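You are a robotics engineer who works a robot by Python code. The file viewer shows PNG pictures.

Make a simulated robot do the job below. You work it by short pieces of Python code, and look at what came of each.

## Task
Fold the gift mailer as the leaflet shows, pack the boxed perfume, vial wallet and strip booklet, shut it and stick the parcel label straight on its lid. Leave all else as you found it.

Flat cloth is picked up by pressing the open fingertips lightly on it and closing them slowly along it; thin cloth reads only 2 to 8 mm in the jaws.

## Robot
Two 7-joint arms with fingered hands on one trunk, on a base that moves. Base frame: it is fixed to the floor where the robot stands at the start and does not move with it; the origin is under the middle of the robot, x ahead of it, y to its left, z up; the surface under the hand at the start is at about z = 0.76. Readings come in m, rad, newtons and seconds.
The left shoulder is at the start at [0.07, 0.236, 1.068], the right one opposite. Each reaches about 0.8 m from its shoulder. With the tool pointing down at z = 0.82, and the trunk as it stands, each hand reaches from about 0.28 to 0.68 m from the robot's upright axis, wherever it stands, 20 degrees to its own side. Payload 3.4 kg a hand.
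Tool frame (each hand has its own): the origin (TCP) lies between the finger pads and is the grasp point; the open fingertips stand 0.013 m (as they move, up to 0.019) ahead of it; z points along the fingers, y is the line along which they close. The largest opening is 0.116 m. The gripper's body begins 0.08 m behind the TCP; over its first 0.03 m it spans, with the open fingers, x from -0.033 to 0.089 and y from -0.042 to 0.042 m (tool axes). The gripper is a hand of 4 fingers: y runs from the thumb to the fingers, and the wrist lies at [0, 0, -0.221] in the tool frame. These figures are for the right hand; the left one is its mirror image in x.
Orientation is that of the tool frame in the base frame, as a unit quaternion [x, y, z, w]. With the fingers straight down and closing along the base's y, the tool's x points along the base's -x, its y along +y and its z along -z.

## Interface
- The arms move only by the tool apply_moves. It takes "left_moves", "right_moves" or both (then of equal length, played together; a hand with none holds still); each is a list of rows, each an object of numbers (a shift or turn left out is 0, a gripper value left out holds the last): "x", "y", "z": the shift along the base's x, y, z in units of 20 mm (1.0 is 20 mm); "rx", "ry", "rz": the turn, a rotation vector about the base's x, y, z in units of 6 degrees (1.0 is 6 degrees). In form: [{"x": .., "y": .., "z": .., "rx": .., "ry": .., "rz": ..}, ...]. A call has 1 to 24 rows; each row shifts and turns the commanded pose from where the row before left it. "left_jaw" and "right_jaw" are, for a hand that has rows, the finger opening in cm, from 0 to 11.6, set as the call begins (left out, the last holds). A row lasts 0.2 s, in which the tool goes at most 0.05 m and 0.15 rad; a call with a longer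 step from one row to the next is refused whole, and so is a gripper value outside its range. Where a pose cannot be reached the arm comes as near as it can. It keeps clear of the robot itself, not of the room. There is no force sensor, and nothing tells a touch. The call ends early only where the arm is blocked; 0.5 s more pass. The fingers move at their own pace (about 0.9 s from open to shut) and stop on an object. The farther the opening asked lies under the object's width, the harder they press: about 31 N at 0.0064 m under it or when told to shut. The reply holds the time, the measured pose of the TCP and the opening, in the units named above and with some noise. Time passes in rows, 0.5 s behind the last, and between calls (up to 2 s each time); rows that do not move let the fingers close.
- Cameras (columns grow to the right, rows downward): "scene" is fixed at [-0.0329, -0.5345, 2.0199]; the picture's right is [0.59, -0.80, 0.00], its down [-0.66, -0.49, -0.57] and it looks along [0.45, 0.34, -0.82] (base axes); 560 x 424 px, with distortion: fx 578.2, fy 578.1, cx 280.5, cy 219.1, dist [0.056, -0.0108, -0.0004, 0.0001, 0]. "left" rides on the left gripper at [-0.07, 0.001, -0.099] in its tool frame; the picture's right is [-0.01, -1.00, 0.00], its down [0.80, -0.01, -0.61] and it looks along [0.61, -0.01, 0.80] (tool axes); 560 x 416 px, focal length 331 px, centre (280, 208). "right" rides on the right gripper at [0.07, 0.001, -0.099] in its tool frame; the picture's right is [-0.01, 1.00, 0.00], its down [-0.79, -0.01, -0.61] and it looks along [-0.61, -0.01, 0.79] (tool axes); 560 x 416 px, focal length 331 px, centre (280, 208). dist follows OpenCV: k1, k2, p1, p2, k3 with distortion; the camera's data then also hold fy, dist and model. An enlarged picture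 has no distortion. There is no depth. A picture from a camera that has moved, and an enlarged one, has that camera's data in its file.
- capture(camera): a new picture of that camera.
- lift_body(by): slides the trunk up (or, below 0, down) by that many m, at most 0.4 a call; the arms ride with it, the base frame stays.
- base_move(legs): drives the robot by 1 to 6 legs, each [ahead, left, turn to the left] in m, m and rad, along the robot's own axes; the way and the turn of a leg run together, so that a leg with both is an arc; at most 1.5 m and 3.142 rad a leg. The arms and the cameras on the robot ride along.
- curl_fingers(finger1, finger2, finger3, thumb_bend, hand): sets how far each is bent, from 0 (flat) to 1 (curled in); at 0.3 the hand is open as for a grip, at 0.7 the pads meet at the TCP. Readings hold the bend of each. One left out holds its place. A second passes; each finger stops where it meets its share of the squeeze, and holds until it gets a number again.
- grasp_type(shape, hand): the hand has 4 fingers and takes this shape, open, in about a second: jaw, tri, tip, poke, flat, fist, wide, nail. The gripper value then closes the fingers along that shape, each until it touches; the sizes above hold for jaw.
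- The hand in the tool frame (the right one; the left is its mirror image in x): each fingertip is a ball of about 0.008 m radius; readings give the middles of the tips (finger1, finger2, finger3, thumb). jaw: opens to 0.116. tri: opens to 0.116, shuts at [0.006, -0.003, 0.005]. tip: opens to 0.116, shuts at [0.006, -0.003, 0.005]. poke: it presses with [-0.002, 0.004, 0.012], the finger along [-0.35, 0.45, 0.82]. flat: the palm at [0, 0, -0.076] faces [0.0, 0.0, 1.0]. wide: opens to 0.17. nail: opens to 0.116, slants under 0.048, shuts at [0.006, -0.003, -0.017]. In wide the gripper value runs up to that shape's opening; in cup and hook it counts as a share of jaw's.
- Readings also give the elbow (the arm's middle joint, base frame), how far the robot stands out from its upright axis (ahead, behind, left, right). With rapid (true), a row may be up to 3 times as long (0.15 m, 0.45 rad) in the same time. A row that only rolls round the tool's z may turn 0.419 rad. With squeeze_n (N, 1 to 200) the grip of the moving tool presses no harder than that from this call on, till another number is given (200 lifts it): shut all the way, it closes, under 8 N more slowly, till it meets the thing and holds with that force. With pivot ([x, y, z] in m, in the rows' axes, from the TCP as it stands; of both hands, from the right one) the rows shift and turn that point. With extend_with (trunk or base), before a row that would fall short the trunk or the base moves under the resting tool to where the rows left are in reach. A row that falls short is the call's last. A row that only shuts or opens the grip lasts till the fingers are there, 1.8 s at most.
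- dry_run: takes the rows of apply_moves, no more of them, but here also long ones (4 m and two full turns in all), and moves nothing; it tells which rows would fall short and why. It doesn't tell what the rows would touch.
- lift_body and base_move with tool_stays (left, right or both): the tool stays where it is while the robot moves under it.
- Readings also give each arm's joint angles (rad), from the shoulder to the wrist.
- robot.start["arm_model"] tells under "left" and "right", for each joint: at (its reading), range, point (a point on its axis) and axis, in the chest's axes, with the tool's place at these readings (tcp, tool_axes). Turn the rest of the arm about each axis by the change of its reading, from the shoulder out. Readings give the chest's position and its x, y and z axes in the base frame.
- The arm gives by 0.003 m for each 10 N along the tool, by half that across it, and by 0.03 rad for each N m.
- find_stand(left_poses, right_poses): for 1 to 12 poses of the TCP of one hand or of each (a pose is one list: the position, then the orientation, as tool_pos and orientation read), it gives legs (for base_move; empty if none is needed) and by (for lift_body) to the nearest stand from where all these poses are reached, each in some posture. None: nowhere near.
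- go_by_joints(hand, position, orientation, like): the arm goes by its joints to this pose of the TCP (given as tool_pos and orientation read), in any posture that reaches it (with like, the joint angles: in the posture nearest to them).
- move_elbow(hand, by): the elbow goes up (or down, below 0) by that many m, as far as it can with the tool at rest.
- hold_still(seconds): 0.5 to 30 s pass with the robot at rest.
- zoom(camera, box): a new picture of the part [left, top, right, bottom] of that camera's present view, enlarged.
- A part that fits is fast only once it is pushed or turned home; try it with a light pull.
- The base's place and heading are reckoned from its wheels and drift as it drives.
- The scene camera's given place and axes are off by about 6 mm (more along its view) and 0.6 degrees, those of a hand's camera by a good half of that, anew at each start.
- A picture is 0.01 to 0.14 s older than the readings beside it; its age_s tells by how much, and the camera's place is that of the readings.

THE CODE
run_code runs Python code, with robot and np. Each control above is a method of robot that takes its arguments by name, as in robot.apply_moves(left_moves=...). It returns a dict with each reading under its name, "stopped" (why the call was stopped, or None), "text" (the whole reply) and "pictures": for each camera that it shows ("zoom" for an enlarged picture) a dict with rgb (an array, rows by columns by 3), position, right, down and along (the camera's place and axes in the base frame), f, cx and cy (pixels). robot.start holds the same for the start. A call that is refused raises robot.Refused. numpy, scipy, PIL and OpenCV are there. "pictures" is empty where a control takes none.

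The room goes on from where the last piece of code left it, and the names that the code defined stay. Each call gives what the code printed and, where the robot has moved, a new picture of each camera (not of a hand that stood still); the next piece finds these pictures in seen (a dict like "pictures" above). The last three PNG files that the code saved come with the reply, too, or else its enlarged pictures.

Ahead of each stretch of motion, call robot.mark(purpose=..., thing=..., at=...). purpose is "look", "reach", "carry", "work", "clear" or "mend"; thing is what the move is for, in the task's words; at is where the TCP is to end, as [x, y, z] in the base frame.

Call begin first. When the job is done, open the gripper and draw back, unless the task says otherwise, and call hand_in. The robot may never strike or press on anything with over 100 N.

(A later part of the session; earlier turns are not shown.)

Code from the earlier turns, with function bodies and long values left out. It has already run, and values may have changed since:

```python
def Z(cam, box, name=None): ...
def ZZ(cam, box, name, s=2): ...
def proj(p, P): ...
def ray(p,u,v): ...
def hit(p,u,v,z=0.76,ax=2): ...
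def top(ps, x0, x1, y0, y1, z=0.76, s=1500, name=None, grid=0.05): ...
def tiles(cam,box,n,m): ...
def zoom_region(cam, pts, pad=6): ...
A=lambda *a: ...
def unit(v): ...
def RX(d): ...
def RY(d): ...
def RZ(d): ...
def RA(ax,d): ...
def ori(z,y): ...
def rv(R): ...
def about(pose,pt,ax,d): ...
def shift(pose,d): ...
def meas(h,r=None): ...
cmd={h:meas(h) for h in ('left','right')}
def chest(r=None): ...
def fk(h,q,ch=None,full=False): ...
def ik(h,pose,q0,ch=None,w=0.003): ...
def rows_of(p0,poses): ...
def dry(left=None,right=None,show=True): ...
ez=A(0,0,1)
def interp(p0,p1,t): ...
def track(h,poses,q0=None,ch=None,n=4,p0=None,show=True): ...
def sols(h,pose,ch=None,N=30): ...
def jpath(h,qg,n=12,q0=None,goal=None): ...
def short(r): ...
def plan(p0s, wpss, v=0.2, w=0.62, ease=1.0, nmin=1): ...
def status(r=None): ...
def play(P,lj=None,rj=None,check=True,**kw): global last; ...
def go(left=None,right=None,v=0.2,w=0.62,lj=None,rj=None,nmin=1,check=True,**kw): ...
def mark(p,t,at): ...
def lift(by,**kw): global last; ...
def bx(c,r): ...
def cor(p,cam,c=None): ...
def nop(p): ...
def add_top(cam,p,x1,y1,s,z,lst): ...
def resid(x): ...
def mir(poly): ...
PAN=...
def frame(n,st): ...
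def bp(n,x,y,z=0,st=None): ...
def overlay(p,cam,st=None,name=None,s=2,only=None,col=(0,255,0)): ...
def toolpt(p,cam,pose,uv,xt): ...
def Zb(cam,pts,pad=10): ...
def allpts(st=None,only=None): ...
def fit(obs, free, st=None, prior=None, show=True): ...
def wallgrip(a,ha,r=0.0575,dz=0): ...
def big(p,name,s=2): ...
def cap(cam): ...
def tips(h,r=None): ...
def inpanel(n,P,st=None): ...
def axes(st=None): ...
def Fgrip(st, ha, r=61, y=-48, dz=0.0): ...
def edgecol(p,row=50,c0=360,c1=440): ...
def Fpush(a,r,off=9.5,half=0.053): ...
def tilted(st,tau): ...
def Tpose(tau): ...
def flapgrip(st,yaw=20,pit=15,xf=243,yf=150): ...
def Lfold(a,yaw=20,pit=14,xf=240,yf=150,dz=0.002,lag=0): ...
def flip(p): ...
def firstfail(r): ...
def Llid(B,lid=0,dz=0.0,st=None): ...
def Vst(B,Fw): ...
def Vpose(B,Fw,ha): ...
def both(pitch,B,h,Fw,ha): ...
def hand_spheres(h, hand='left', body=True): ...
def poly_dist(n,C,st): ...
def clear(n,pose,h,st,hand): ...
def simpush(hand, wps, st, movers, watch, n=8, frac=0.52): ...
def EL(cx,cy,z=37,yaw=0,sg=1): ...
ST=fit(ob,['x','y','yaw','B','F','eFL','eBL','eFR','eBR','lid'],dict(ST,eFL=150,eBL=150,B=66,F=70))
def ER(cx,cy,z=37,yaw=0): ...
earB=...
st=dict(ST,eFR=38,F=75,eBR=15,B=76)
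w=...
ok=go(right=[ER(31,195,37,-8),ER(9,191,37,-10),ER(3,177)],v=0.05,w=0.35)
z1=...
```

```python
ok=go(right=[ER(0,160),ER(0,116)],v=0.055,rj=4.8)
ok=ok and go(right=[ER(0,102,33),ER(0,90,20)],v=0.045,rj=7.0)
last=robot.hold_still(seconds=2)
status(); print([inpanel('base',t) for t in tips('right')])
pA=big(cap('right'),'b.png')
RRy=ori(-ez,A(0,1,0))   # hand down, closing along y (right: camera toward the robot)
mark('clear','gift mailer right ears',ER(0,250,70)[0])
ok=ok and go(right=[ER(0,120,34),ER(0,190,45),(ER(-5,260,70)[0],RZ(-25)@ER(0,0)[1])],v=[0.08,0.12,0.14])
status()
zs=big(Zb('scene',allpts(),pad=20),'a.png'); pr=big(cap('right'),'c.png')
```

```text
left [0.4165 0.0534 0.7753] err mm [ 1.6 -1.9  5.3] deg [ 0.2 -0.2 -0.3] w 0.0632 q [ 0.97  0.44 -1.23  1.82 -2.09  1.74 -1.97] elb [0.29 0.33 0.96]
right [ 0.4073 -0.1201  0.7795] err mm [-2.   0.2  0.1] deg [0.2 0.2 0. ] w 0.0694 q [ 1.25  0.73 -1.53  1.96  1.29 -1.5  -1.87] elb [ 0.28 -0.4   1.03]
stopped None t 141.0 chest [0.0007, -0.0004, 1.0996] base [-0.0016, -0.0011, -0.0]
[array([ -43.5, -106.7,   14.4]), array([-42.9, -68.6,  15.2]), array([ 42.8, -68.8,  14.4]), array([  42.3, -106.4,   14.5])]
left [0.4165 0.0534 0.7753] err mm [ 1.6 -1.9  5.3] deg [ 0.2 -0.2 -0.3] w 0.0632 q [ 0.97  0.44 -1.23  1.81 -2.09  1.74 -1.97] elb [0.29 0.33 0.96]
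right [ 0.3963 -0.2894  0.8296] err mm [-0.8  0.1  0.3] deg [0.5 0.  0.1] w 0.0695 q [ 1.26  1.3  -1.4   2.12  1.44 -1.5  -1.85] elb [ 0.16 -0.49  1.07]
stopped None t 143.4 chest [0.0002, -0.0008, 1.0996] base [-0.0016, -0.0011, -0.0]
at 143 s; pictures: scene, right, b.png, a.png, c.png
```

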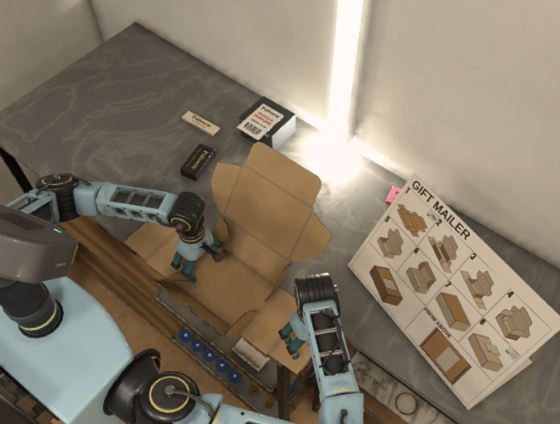

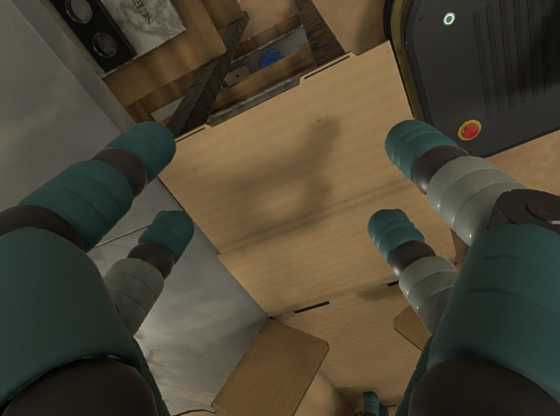

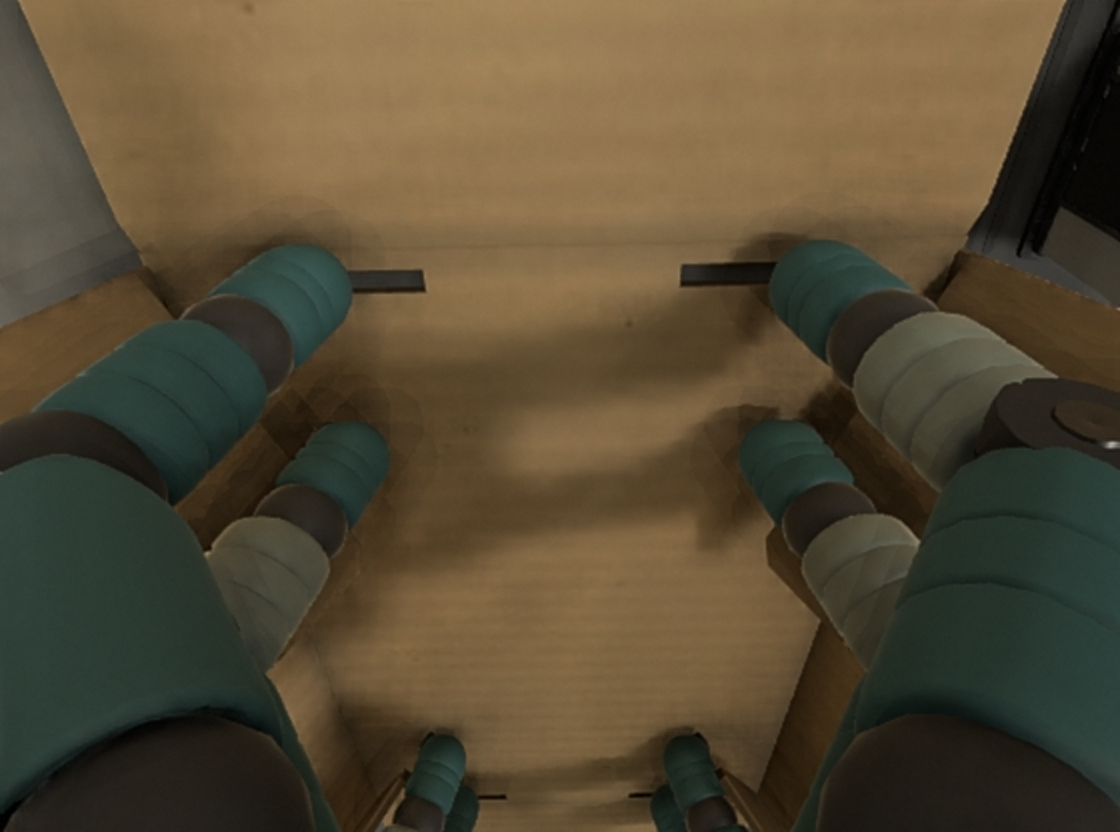

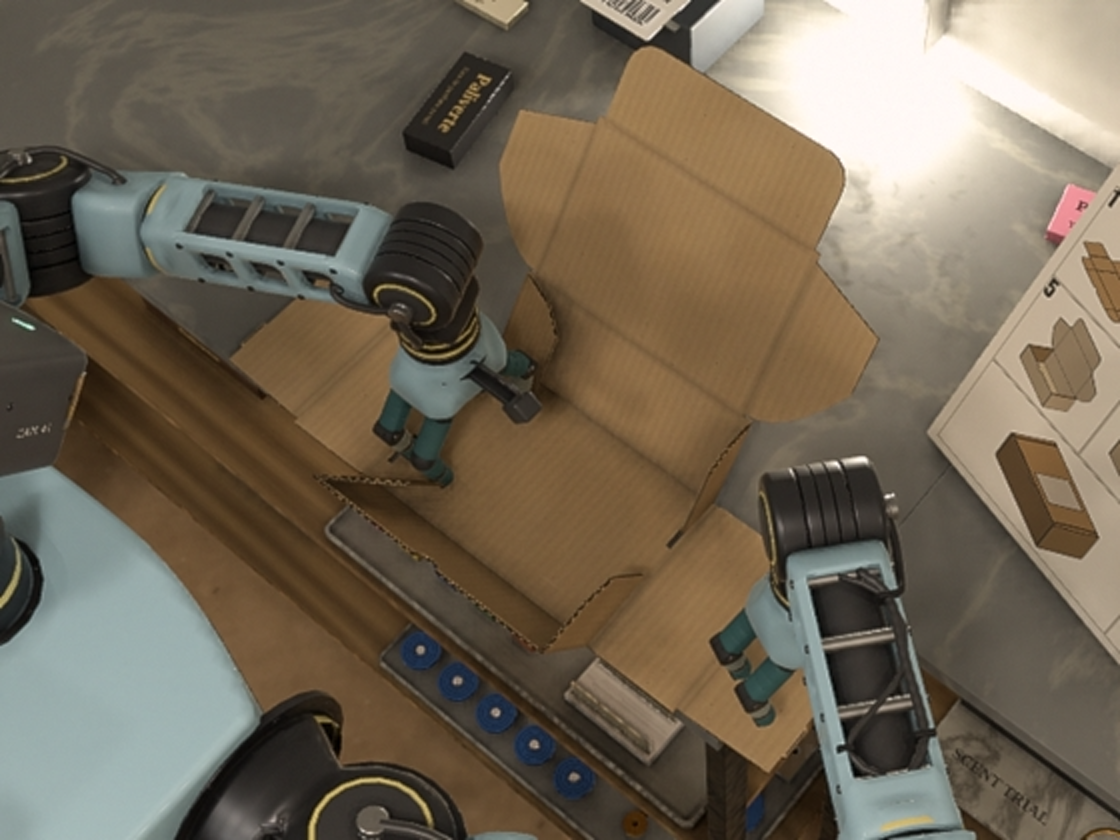

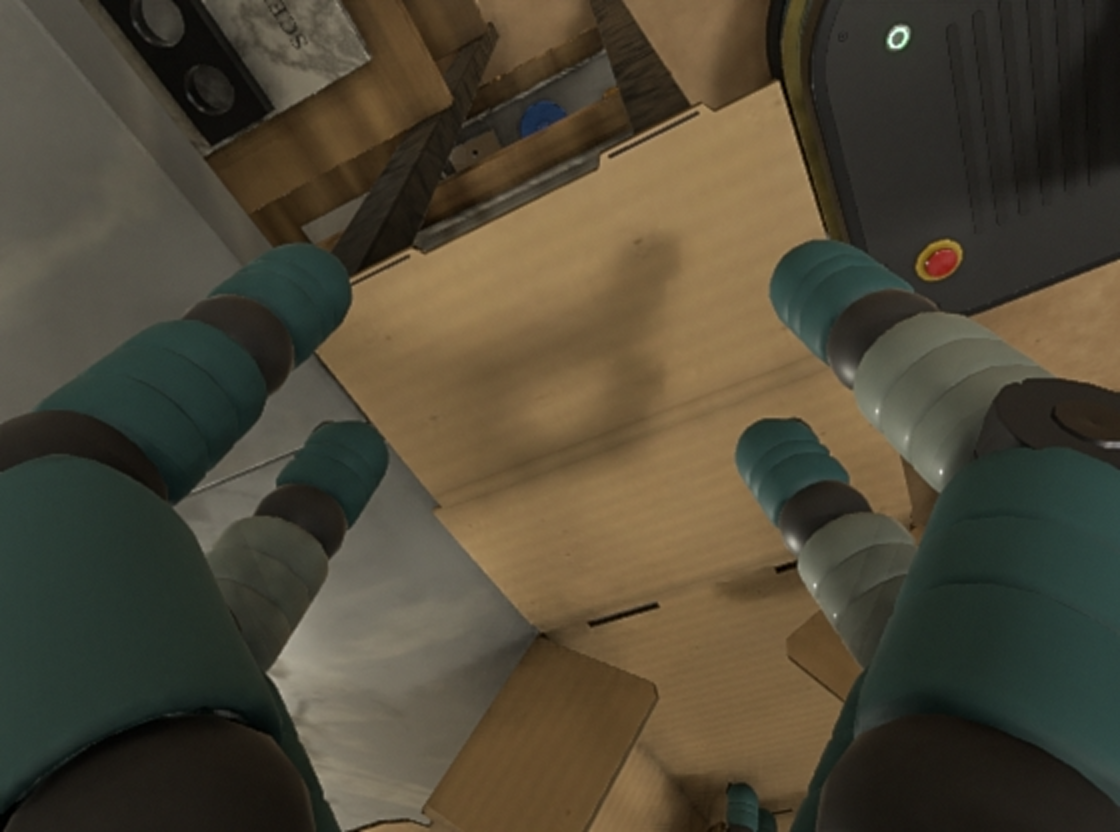

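```python
import inspect
print(ST)
print(PAN)
status()
ps=cap('scene'); big(ps,'scene.png')
pr=cap('right'); big(pr,'right.png')
pl=cap('left'); big(pl,'left.png')
```

```text
{'x': 0.4110849802212703, 'y': -0.03270067927390564, 'z': 0.7605, 'yaw': -2.4310743199388654, 'roll': 0, 'pitch': 0, 'F': 75.7508960330256, 'B': 66.8965424645108, 'oL': 0, 'oR': 0, 'eFL': 152.8994468118569, 'lid': -1.5743010335321301, 'dL': 0, 'dR': 0, 'eFR': -11.058838959373453, 'tuck': 0, 'eBL': 149.7592375270462, 'eBR': -0.8565427606742548}
{'base': (None, None, None, [(75, 115.5), (75, -115.5), (-75, -115.5), (-75, 115.5)]), 'F': ('base', (-75, 0), (0, 1, 0), [(-75, 113.3), (-153.4, 113.3), (-153.4, 12), (-142.5, 0), (-153.4, -12), (-153.4, -113.3), (-75, -113.3)]), 'B': ('base', (75, 0), (0, -1, 0), [(75, 113.3), (154.1, 113.3), (154.1, -113.3), (75, -113.3)]), 'lid': ('B', (154.1, 0), (0, -1, 0), [(154.1, 105.4), (301, 105.4), (301, -105.4), (154.1, -105.4)]), 'tuck': ('lid', (301, 0), (0, -1, 0), [(301, 100.8), (351, 100.8), (366, 94), (373.4, 79), (373.4, -79), (366, -94), (351, -100.8), (301, -100.8)]), 'eFL': ('F', (0, 113.3), (1, 0, 0), [(-78, 113.3), (-78.3, 179.5), (-82.3, 183.5), (-135.7, 183.5), (-148.5, 158.5), (-151.5, 113.3)]), 'eBL': ('B', (0, 113.3), (1, 0, 0), [(78, 113.3), (78.3, 179.5), (82.3, 183.5), (135.7, 183.5), (148.5, 158.5), (151.5, 113.3)]), 'dL': ('lid', (0, 105.4), (1, 0, 0), [(156.8, 105.4), (161, 122), (171.6, 139), (195, 159.5), (218.5, 174.9), (269, 174.9), (293.5, 105.4)]), 'oL': ('base', (0, 115.5), (1, 0, 0), [(75, 115.5), (76, 195.5), (-76, 195.5), (-75, 115.5)]), 'sL': ('oL', (0, 195.5), (1, 0, 0), [(71.7, 195.5), (71.7, 201.9), (-71.7, 201.9), (-71.7, 195.5)]), 'iL': ('sL', (0, 201.9), (1, 0, 0), [(71.7, 201.9), (69, 278.2), (-69, 278.2), (-71.7, 201.9)]),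 'eFR': ('F', (0, -113.3), (-1, 0, 0), [(-78, -113.3), (-78.3, -179.5), (-82.3, -183.5), (-135.7, -183.5), (-148.5, -158.5), (-151.5, -113.3)]), 'eBR': ('B', (0, -113.3), (-1, 0, 0), [(78, -113.3), (78.3, -179.5), (82.3, -183.5), (135.7, -183.5), (148.5, -158.5), (151.5, -113.3)]), 'dR': ('lid', (0, -105.4), (-1, 0, 0), [(156.8, -105.4), (161, -122), (171.6, -139), (195, -159.5), (218.5, -174.9), (269, -174.9), (293.5, -105.4)]), 'oR': ('base', (0, -115.5), (-1, 0, 0), [(75, -115.5), (76, -195.5), (-76, -195.5), (-75, -115.5)]), 'sR': ('oR', (0, -195.5), (-1, 0, 0), [(71.7, -195.5), (71.7, -201.9), (-71.7, -201.9), (-71.7, -195.5)]), 'iR': ('sR', (0, -201.9), (-1, 0, 0), [(71.7, -201.9), (69, -278.2), (-69, -278.2), (-71.7, -201.9)])}
left [0.4165 0.0534 0.7753] err mm [ 1.6 -1.9  5.3] deg [ 0.2 -0.2 -0.3] w 0.0632 q [ 0.97  0.44 -1.23  1.81 -2.09  1.74 -1.97] elb [0.29 0.33 0.96]
right [ 0.3963 -0.2894  0.8296] err mm [-0.8  0.1  0.3] deg [0.5 0.  0.1] w 0.0695 q [ 1.26  1.3  -1.4   2.12  1.44 -1.5  -1.85] elb [ 0.16 -0.49  1.07]
stopped None t 143.4 chest [0.0002, -0.0008, 1.0996] base [-0.0016, -0.0011, -0.0]
at 143 s; pictures: scene.png, right.png, left.png
```

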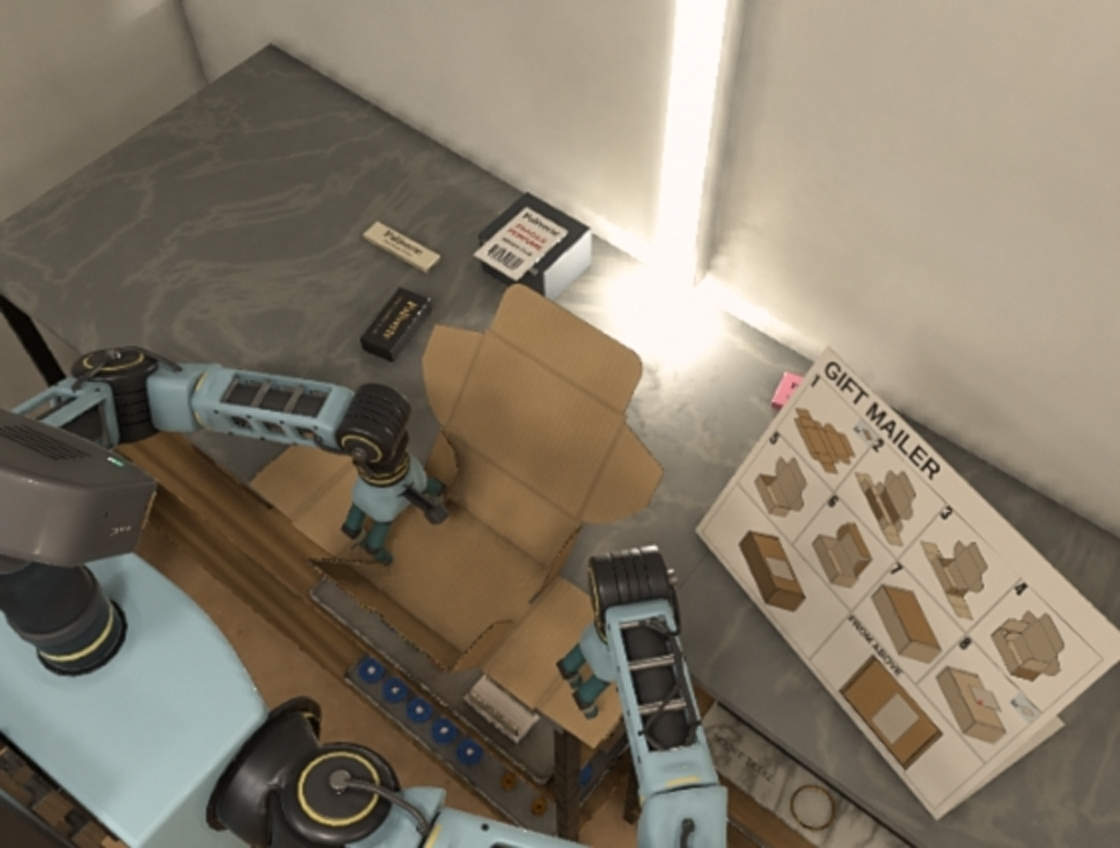

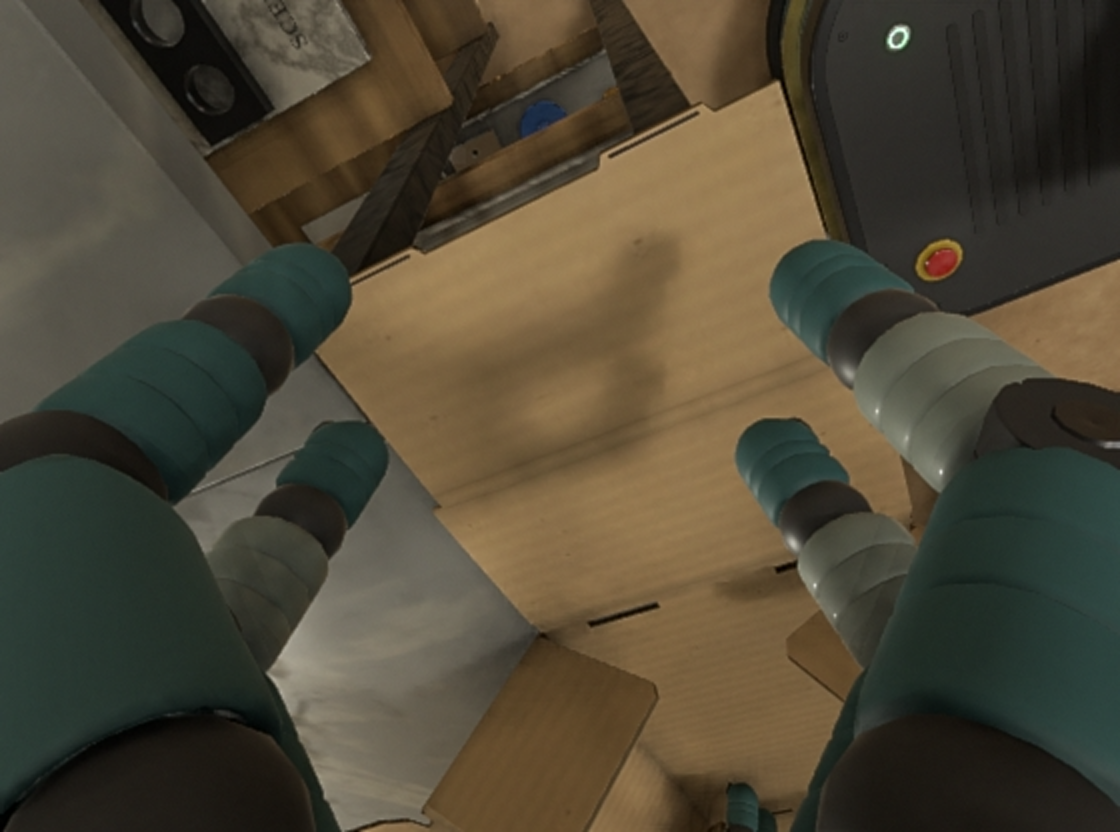

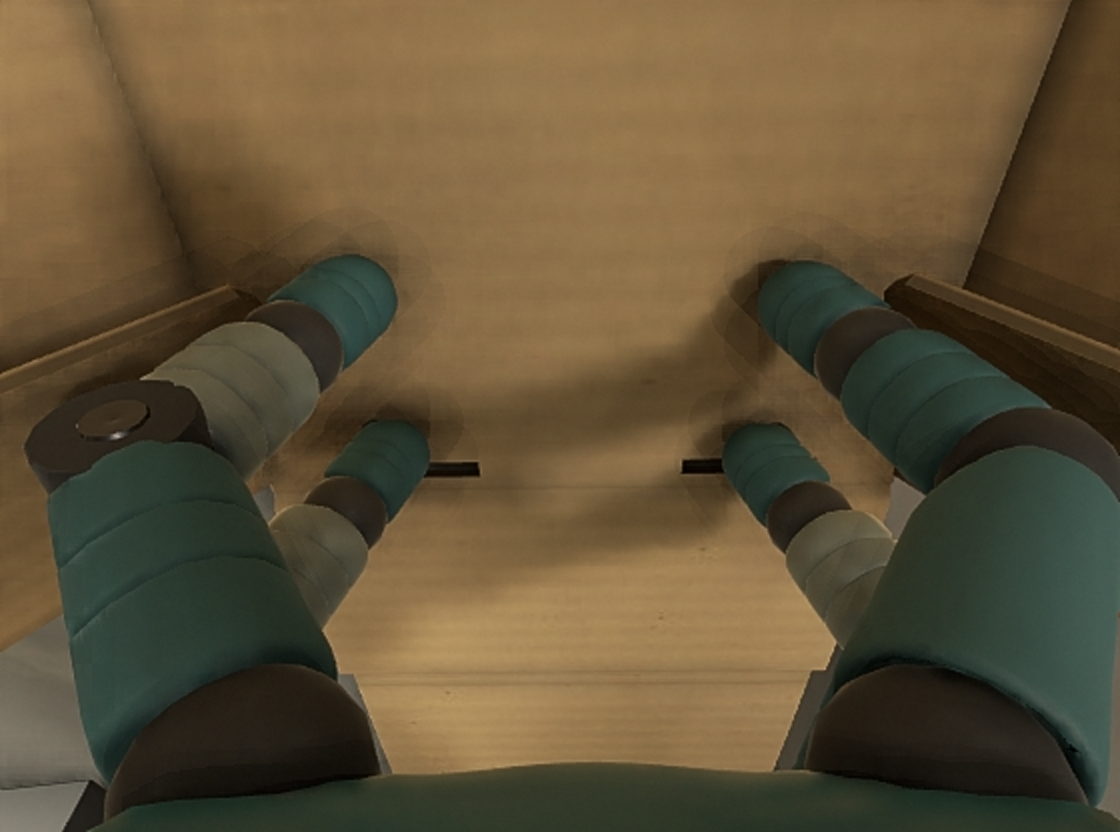

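```python
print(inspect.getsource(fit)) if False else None
zs=ZZ('scene',[130,130,350,350],'zs.png')
print(zs['rgb'].shape)
st=dict(ST); st.update(F=58,B=57,eFR=88,eBR=88,eFL=150,eBL=150,lid=0)
overlay(zs,'scene',st,'ov.png')
```

```text
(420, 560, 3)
at 143 s; pictures: zs.png, ov.png
```

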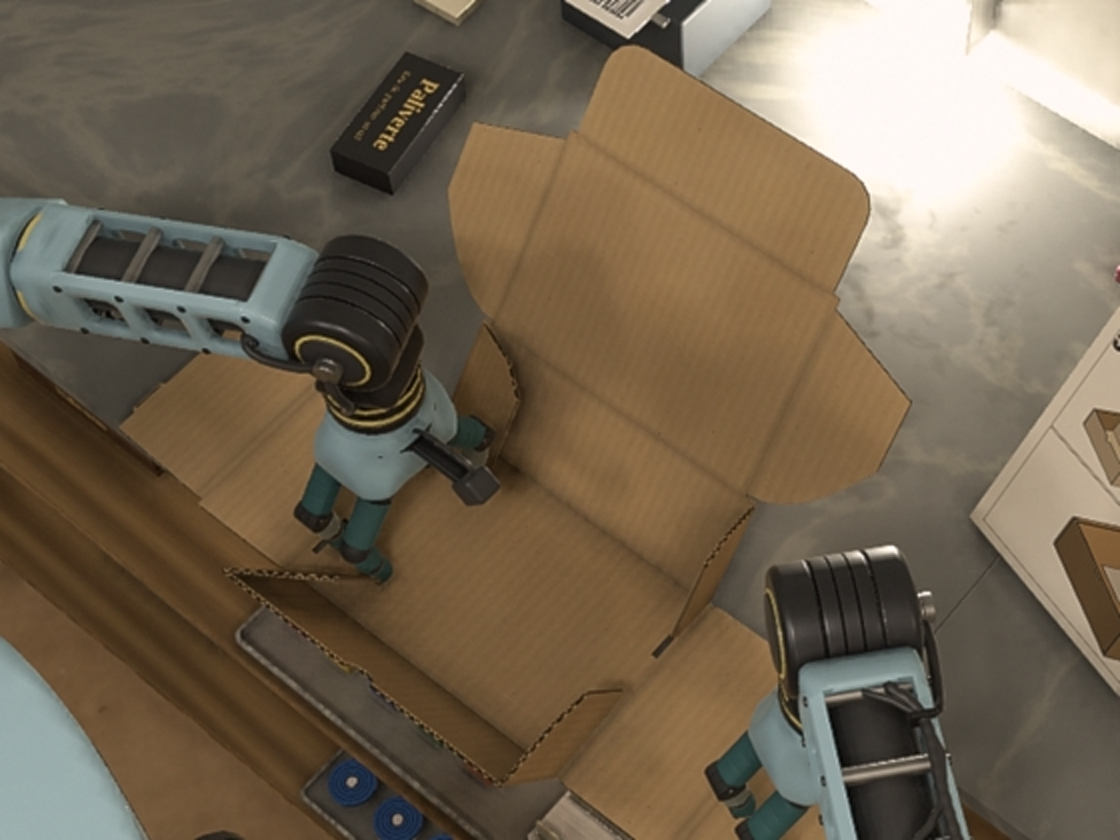

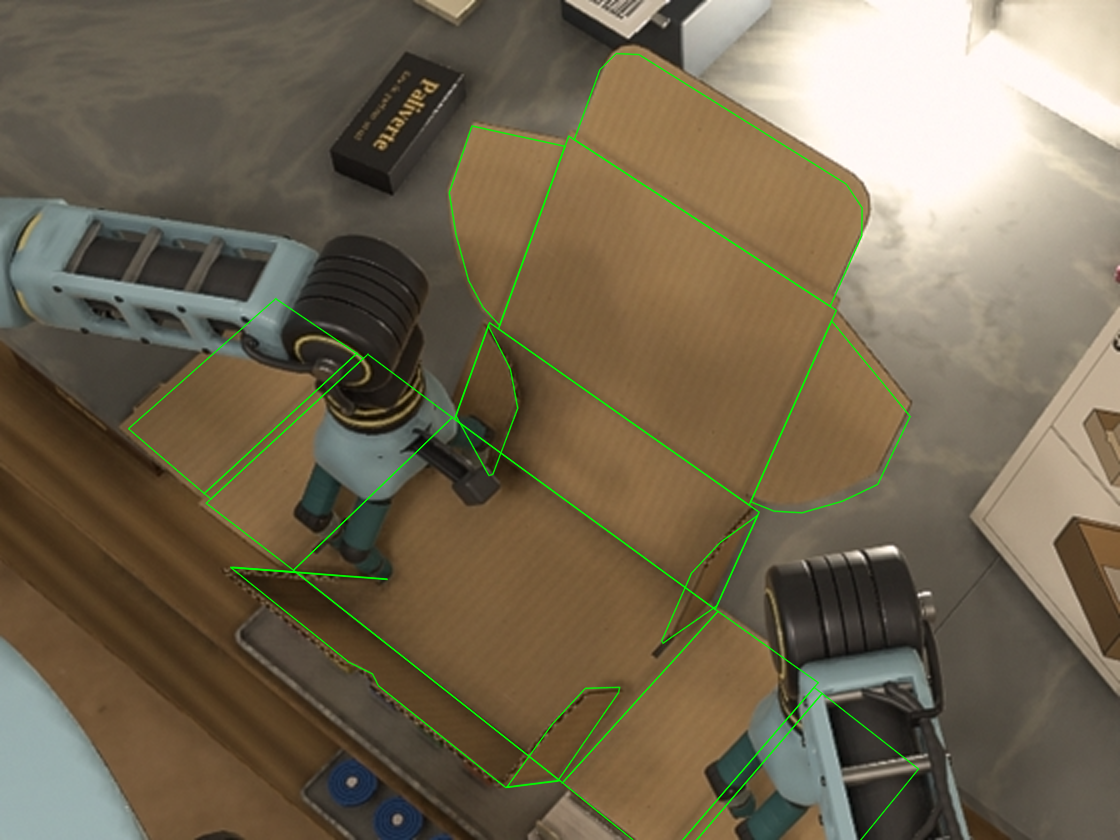

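```python
obs=[(zs,'scene',2,[(225,572,'F',-153.4,113.3),(499,783,'F',-153.4,-113.3),(754,508,'B',154.1,-113.3),(912,403,'dR',269,-174.9),(878,471,'dR',218.5,-174.9),(472,123,'dL',269,174.9),(838,297,'lid',301,-100.8),(199,503,'oL',-76,195.5),(121,427,'iL',-69,278.2),(713,606,'oR',75,-115.5),(622,689,'eFR',-80,-182),(585,692,'eFR',-135.7,-183.5),(558,776,'base',-75,-115.5)]),
(pr,'right',2,[(779,80,'iR',-69,-278.2),(437,510,'oR',76,-195.5),(541,634,'base',75,-115.5),(657,690,'eBR',80,-182),(425,812,'eBR',151.5,-113.3),(787,650,'eFR',-80,-182)])]
r=fit(obs,['x','y','yaw','F','B','eFR','eBR','lid'],st)
print(r)
```

```text
{'x': (0.412, 0.0006), 'y': (-0.0277, 0.0005), 'yaw': (-1.7, 0.1), 'F': (55.7, 0.7), 'B': (51.9, 1.3), 'eFR': (83.0, 0.9), 'eBR': (81.2, 2.2), 'lid': (2.7, 2.1)}
res mm [2.1 1.6 5.2 0.8 0.4 2.4 4.1 1.1 0.7 1.6 0.4 0.4 1.  1.7 2.2 4.4 1.8 3.9 2.9]
{'x': 0.41201521447562456, 'y': -0.027709567742615234, 'z': 0.7605, 'yaw': -1.6960781707047239, 'roll': 0, 'pitch': 0, 'F': 55.66719173906323, 'B': 51.8729707407942, 'oL': 0, 'oR': 0, 'eFL': 150, 'lid': 2.6790267131954653, 'dL': 0, 'dR': 0, 'eFR': 82.95696598857732, 'tuck': 0, 'eBL': 150, 'eBR': 81.17143483414971}
at 143 s; pictures: none, as the robot has not moved
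```

```python
ST.update(r)
print(axes(ST))
print(EL(0,81,14.5)); print(cmd['left']); print(ER(0,-195,14.5,-90)); print(RRy)
for h in (0.008,0.028,0.04,0.066):
    try:
        s=hand_spheres(h,'right',False); print(h, type(s)); print(np.round(np.array(s[0]),4) if isinstance(s,tuple) else np.round(np.array([np.r_[a[0],a[1]] if not np.isscalar(a[0]) else a for a in s]),4)[:8])
    except Exception as e: print(e)
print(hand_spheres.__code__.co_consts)
print({k:v for k,v in last.items() if k not in('pictures','text')})
```

```text
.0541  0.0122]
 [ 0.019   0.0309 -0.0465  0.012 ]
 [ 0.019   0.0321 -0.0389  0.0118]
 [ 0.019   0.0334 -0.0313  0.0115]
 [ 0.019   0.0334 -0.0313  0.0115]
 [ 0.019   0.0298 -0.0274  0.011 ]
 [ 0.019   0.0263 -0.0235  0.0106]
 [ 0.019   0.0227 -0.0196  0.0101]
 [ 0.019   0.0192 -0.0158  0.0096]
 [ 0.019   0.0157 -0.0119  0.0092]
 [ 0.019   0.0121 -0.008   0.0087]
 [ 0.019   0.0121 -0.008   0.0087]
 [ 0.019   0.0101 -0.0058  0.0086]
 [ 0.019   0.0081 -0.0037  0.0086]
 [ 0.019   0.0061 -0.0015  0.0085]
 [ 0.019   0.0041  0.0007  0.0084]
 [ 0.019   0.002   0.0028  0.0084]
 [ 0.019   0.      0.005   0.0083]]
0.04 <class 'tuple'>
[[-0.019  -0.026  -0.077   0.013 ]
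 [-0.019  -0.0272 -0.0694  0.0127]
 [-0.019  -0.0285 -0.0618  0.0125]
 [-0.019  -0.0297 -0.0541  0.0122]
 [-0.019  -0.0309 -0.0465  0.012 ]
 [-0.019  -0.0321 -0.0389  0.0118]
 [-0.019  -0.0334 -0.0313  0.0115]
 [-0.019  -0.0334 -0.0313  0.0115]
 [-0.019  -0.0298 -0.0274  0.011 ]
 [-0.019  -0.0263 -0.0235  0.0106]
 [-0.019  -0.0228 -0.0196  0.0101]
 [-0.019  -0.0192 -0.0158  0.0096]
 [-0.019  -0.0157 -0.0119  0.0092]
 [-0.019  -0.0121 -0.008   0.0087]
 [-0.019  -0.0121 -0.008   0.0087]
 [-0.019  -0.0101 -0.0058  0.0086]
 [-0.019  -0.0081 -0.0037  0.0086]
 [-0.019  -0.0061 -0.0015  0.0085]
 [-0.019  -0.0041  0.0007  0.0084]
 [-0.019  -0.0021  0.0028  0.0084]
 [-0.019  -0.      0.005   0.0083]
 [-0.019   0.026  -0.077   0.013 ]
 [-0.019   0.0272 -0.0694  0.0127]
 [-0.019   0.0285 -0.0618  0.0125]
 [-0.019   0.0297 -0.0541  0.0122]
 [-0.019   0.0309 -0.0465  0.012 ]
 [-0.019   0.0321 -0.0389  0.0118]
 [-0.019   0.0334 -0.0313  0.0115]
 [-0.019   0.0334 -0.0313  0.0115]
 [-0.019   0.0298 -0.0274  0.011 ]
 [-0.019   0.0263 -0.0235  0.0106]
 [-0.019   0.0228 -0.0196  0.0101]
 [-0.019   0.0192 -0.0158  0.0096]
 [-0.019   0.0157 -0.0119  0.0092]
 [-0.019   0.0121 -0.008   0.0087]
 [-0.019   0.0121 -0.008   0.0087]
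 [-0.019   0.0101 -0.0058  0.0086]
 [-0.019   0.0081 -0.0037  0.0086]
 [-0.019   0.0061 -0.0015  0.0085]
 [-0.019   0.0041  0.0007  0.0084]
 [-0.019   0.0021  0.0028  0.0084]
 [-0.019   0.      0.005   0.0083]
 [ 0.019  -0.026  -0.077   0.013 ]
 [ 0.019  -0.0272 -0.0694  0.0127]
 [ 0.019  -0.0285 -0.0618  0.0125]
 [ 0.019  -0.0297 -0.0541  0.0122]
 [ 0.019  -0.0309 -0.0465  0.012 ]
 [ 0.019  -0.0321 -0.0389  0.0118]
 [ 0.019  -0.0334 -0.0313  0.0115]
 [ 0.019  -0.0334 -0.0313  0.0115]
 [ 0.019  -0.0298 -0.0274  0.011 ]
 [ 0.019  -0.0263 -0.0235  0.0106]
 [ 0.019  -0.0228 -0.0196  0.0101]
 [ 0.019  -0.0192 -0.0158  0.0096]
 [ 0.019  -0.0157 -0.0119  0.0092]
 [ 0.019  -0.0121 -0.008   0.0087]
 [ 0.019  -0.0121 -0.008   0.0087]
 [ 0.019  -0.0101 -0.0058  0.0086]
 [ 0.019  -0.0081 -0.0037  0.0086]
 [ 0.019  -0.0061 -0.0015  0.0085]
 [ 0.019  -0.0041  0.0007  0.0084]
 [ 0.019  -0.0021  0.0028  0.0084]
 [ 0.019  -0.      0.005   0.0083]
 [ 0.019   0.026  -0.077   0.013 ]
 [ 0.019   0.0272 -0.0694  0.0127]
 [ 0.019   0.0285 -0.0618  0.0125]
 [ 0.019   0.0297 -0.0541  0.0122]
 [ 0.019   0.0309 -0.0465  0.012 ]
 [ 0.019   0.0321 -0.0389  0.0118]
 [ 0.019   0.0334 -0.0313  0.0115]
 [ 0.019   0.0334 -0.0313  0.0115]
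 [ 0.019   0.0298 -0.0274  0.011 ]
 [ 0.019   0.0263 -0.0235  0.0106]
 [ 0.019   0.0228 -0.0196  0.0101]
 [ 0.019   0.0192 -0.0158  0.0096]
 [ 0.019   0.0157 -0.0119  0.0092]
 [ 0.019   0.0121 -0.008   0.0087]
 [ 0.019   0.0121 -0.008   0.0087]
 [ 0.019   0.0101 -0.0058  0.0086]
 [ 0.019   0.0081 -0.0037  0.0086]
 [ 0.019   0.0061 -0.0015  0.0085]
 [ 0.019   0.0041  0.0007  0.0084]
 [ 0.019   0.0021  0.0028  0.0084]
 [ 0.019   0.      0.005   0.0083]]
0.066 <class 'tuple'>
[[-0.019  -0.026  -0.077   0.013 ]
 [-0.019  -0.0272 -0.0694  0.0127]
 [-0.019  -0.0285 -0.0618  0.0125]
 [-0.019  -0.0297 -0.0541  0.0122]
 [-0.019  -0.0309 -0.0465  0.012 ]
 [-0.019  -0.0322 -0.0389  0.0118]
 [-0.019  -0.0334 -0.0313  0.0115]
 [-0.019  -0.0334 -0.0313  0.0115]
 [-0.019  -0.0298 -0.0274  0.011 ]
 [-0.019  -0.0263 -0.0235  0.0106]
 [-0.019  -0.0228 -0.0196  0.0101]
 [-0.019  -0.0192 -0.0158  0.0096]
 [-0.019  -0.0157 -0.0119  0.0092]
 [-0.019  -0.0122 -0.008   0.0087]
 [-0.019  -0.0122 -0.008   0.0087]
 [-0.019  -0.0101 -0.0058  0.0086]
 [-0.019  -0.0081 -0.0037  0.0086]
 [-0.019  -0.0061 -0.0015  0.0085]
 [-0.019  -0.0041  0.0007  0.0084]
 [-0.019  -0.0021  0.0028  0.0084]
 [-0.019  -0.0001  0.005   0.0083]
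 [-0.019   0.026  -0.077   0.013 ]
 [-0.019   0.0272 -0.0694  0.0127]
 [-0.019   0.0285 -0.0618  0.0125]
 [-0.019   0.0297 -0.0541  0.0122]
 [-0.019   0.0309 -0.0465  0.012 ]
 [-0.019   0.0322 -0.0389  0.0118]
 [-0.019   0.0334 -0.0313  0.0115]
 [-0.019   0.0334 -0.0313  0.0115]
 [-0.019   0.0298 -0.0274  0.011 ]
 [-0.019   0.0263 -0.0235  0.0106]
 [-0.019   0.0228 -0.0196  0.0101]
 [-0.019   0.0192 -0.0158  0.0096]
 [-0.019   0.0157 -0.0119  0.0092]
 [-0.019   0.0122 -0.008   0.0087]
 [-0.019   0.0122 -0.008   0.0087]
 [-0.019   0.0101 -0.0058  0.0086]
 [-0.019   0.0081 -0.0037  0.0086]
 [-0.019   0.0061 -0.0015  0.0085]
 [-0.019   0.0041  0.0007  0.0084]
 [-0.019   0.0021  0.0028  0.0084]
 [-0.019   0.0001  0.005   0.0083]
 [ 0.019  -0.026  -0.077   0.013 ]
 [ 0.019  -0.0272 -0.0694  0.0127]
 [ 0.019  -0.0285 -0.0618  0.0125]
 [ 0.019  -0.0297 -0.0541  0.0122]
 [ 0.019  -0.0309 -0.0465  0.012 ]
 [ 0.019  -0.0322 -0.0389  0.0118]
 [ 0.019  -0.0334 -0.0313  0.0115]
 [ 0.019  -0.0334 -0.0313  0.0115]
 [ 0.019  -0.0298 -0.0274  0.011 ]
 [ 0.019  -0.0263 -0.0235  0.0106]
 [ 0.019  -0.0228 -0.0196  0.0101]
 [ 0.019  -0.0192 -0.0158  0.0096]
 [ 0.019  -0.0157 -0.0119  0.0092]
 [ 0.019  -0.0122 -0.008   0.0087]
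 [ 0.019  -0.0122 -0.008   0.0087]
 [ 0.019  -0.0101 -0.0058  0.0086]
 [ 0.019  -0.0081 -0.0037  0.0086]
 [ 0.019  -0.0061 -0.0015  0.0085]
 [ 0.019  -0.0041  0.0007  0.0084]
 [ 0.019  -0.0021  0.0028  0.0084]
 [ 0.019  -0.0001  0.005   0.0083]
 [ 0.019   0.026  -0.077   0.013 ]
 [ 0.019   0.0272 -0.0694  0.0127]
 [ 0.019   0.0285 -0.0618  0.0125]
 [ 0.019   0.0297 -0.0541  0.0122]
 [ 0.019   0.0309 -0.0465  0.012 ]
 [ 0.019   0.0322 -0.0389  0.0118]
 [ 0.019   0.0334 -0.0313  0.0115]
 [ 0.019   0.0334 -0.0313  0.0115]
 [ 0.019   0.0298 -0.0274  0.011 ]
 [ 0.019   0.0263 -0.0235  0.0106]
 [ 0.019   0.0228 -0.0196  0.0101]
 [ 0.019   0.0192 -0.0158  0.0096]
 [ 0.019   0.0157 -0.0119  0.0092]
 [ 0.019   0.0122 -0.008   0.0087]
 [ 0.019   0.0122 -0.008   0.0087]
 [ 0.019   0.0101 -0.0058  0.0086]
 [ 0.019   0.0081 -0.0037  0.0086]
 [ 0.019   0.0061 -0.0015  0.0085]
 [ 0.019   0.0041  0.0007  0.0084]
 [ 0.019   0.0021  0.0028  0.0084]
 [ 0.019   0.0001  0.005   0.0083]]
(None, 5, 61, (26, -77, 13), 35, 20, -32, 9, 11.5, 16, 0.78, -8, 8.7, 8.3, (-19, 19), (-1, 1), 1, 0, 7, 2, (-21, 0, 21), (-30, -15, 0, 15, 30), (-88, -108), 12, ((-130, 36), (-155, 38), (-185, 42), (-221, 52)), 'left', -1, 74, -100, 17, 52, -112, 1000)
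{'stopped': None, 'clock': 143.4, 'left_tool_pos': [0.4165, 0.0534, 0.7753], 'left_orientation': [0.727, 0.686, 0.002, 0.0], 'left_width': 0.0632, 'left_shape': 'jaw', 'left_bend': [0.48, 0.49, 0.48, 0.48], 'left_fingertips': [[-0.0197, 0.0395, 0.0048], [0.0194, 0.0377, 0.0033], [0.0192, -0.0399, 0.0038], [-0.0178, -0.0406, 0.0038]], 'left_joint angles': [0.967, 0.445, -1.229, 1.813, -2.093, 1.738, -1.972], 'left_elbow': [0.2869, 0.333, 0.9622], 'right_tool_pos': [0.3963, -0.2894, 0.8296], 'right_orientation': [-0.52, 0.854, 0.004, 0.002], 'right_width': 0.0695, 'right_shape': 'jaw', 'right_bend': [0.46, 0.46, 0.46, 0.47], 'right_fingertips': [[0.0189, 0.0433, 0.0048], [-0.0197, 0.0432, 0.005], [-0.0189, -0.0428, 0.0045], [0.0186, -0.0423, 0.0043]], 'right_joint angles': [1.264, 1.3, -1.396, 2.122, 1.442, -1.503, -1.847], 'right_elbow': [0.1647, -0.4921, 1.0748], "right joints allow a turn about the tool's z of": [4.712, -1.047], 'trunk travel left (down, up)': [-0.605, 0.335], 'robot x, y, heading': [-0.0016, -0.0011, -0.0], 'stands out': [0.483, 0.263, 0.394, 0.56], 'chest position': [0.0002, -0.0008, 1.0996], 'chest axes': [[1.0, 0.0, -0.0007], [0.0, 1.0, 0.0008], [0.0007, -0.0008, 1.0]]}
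at 143 s; pictures: none, as the robot has not moved
```

```python
np.set_printoptions(suppress=True,precision=4)
print(EL(0,81,14.5)); print(cmd['left']); print(ER(0,-195,14.5,-90)); print(RRy)
for h in (8,28,40,66,90):
    s=hand_spheres(h,'right',False)[0]*1000; print(h, np.round(s[[21,27,34,41]][:,1:],1).tolist())
print(axes(ST))
```

```text
(array([0.4144, 0.053 , 0.775 ]), array([[ 0.0296,  0.9996,  0.    ],
       [ 0.9996, -0.0296,  0.    ],
       [ 0.    ,  0.    , -1.    ]]))
(array([0.4149, 0.0553, 0.77  ]), array([[ 0.0536,  0.9986,  0.    ],
       [ 0.9986, -0.0536,  0.    ],
       [ 0.    ,  0.    , -1.    ]]))
(array([0.4198, 0.1686, 0.774 ]), array([[ 0.9996, -0.0296,  0.    ],
       [-0.0296, -0.9996,  0.    ],
       [ 0.    ,  0.    , -1.    ]]))
[[-1.  0. -0.]
 [ 0.  1. -0.]
 [ 0.  0. -1.]]
8 [[26.0, -77.0, 13.0], [36.0, -32.4, 11.5], [18.3, -8.0, 8.7], [8.0, 5.0, 8.3]]
28 [[26.0, -77.0, 13.0], [42.5, -35.4, 11.5], [33.9, -8.0, 8.7], [28.0, 5.0, 8.3]]
40 [[26.0, -77.0, 13.0], [46.5, -37.2, 11.5], [43.3, -8.0, 8.7], [40.0, 5.0, 8.3]]
66 [[26.0, -77.0, 13.0], [55.0, -41.0, 11.5], [63.6, -8.0, 8.7], [66.0, 5.0, 8.3]]
90 [[26.0, -77.0, 13.0], [62.9, -44.5, 11.5], [82.3, -8.0, 8.7], [90.0, 5.0, 8.3]]
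(array([ 0.9996, -0.0296,  0.    ]), array([0.0296, 0.9996, 0.    ]), array([0., 0., 1.]))
at 143 s; pictures: none, as the robot has not moved
```

```python
def BV(v,st=None):
    ex,ey,ez=axes(st or ST); return v[0]*ex+v[1]*ey+v[2]*ez
def BW(p,st=None):
    st=st or ST; return np.array([st['x'],st['y'],st['z']])+BV(np.array(p,float)/1000,st)
def WB(P,st=None):
    st=st or ST; return np.array(axes(st))@(np.array(P)-np.array([st['x'],st['y'],st['z']]))*1000
def HO(hand,zd,cam):
    z=unit(np.array(zd,float)); c=np.array(cam,float); c=unit(c-z*(c@z)); x=c if hand=='right' else -c
    return np.column_stack([x,np.cross(z,x),z])
def HP(hand,p,zd=(0,0,-1),cam=(-1,0,0),st=None):
    return (BW(p,st),HO(hand,BV(np.array(zd,float),st),BV(np.array(cam,float),st)))
sd=lambda a:np.sin(np.radians(a)); cd=lambda a:np.cos(np.radians(a))
Rw=[HP('right',(0,-205,45),cam=(-1,0.25,0)),HP('right',(0,-195,22)),HP('right',(0,-195,10))]
Lw=[HP('left',(0,95,22),cam=(0,-1,0)),HP('left',(0,155,50),cam=(0,-1,0)),HP('left',(0,160,100),zd=(sd(5),0,-cd(5)),cam=(sd(20),-cd(20),0)),HP('left',(0,122,118),zd=(sd(20),0,-cd(20)),cam=(1,0,0))]
print(cmd['right'][1], WB(cmd['right'][0]))
dry(right=Rw); dry(left=Lw)
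```

```text
[[-0.4607 -0.8876  0.    ]
 [-0.8876  0.4607  0.    ]
 [ 0.      0.     -1.    ]] [  -7.152  -262.0929   68.79  ]
every row is in reach
right fingertips at the last pose, as now bent (base frame): [[0.387, -0.179, 0.766], [0.424, -0.18, 0.766], [0.422, -0.266, 0.766], [0.384, -0.265, 0.767]]
every row is in reach
left fingertips at the last pose, as now bent (base frame): [[0.436, 0.133, 0.881], [0.4, 0.132, 0.868], [0.398, 0.054, 0.868], [0.432, 0.052, 0.88]]
at 143 s; pictures: scene
```

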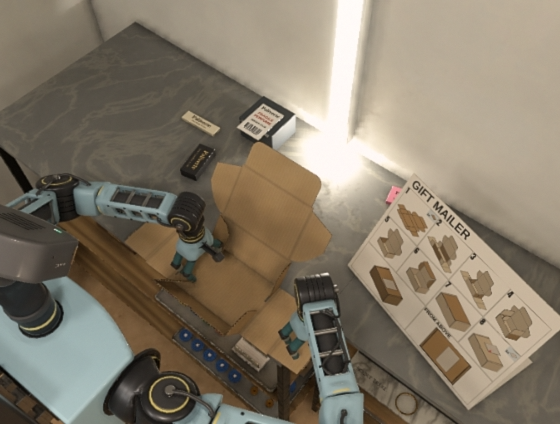

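```python
Rw=[HP('right',(0,-208,40),cam=(-1,-0.2,0)),HP('right',(0,-196,20)),HP('right',(0,-196,9.5))]
mark('reach','gift mailer right side panel (hold it)',Rw[-1][0])
ok=go(right=Rw,rj=5.2,v=0.15)
status()
if ok:
    mark('reach','gift mailer left ears',Lw[-1][0])
    go(left=Lw,v=0.16)
    status()
zs=ZZ('scene',[130,130,350,350],'zs.png')
pl=cap('left'); big(pl,'left.png')
pr=cap('right'); big(pr,'right.png')
```

```text
left [0.416  0.0534 0.7753] err mm [ 1.1 -1.9  5.3] deg [ 0.2 -0.2 -0.3] w 0.0632 q [ 0.97  0.44 -1.23  1.81 -2.09  1.74 -1.97] elb [0.29 0.33 0.96]
right [ 0.4053 -0.2218  0.7753] err mm [-0.9  1.8  5.3] deg [-0.1 -0.2  0.3] w 0.0523 q [ 1.22  1.06 -1.5   2.06  1.3  -1.44 -0.54] elb [ 0.22 -0.46  1.04]
stopped None t 146.2 chest [0.0006, -0.0006, 1.0968] base [-0.0016, -0.0011, -0.0]
left [0.4159 0.094  0.8779] err mm [ 0.3 -0.2 -0.6] deg [ 0.1  0.3 -0.4] w 0.066 q [ 1.14  0.67 -1.2   2.24 -2.13  1.79 -0.22] elb [0.28 0.38 1.01]
right [ 0.4047 -0.2213  0.7758] err mm [-1.5  2.3  5.8] deg [-0.1 -0.2 -0. ] w 0.0441 q [ 1.21  1.06 -1.5   2.05  1.3  -1.44 -0.53] elb [ 0.22 -0.46  1.04]
stopped None t 150.8 chest [0.0011, 0.0001, 1.0975] base [-0.0016, -0.0011, -0.0]
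at 151 s; pictures: scene, right, left, zs.png, left.png, right.png
```

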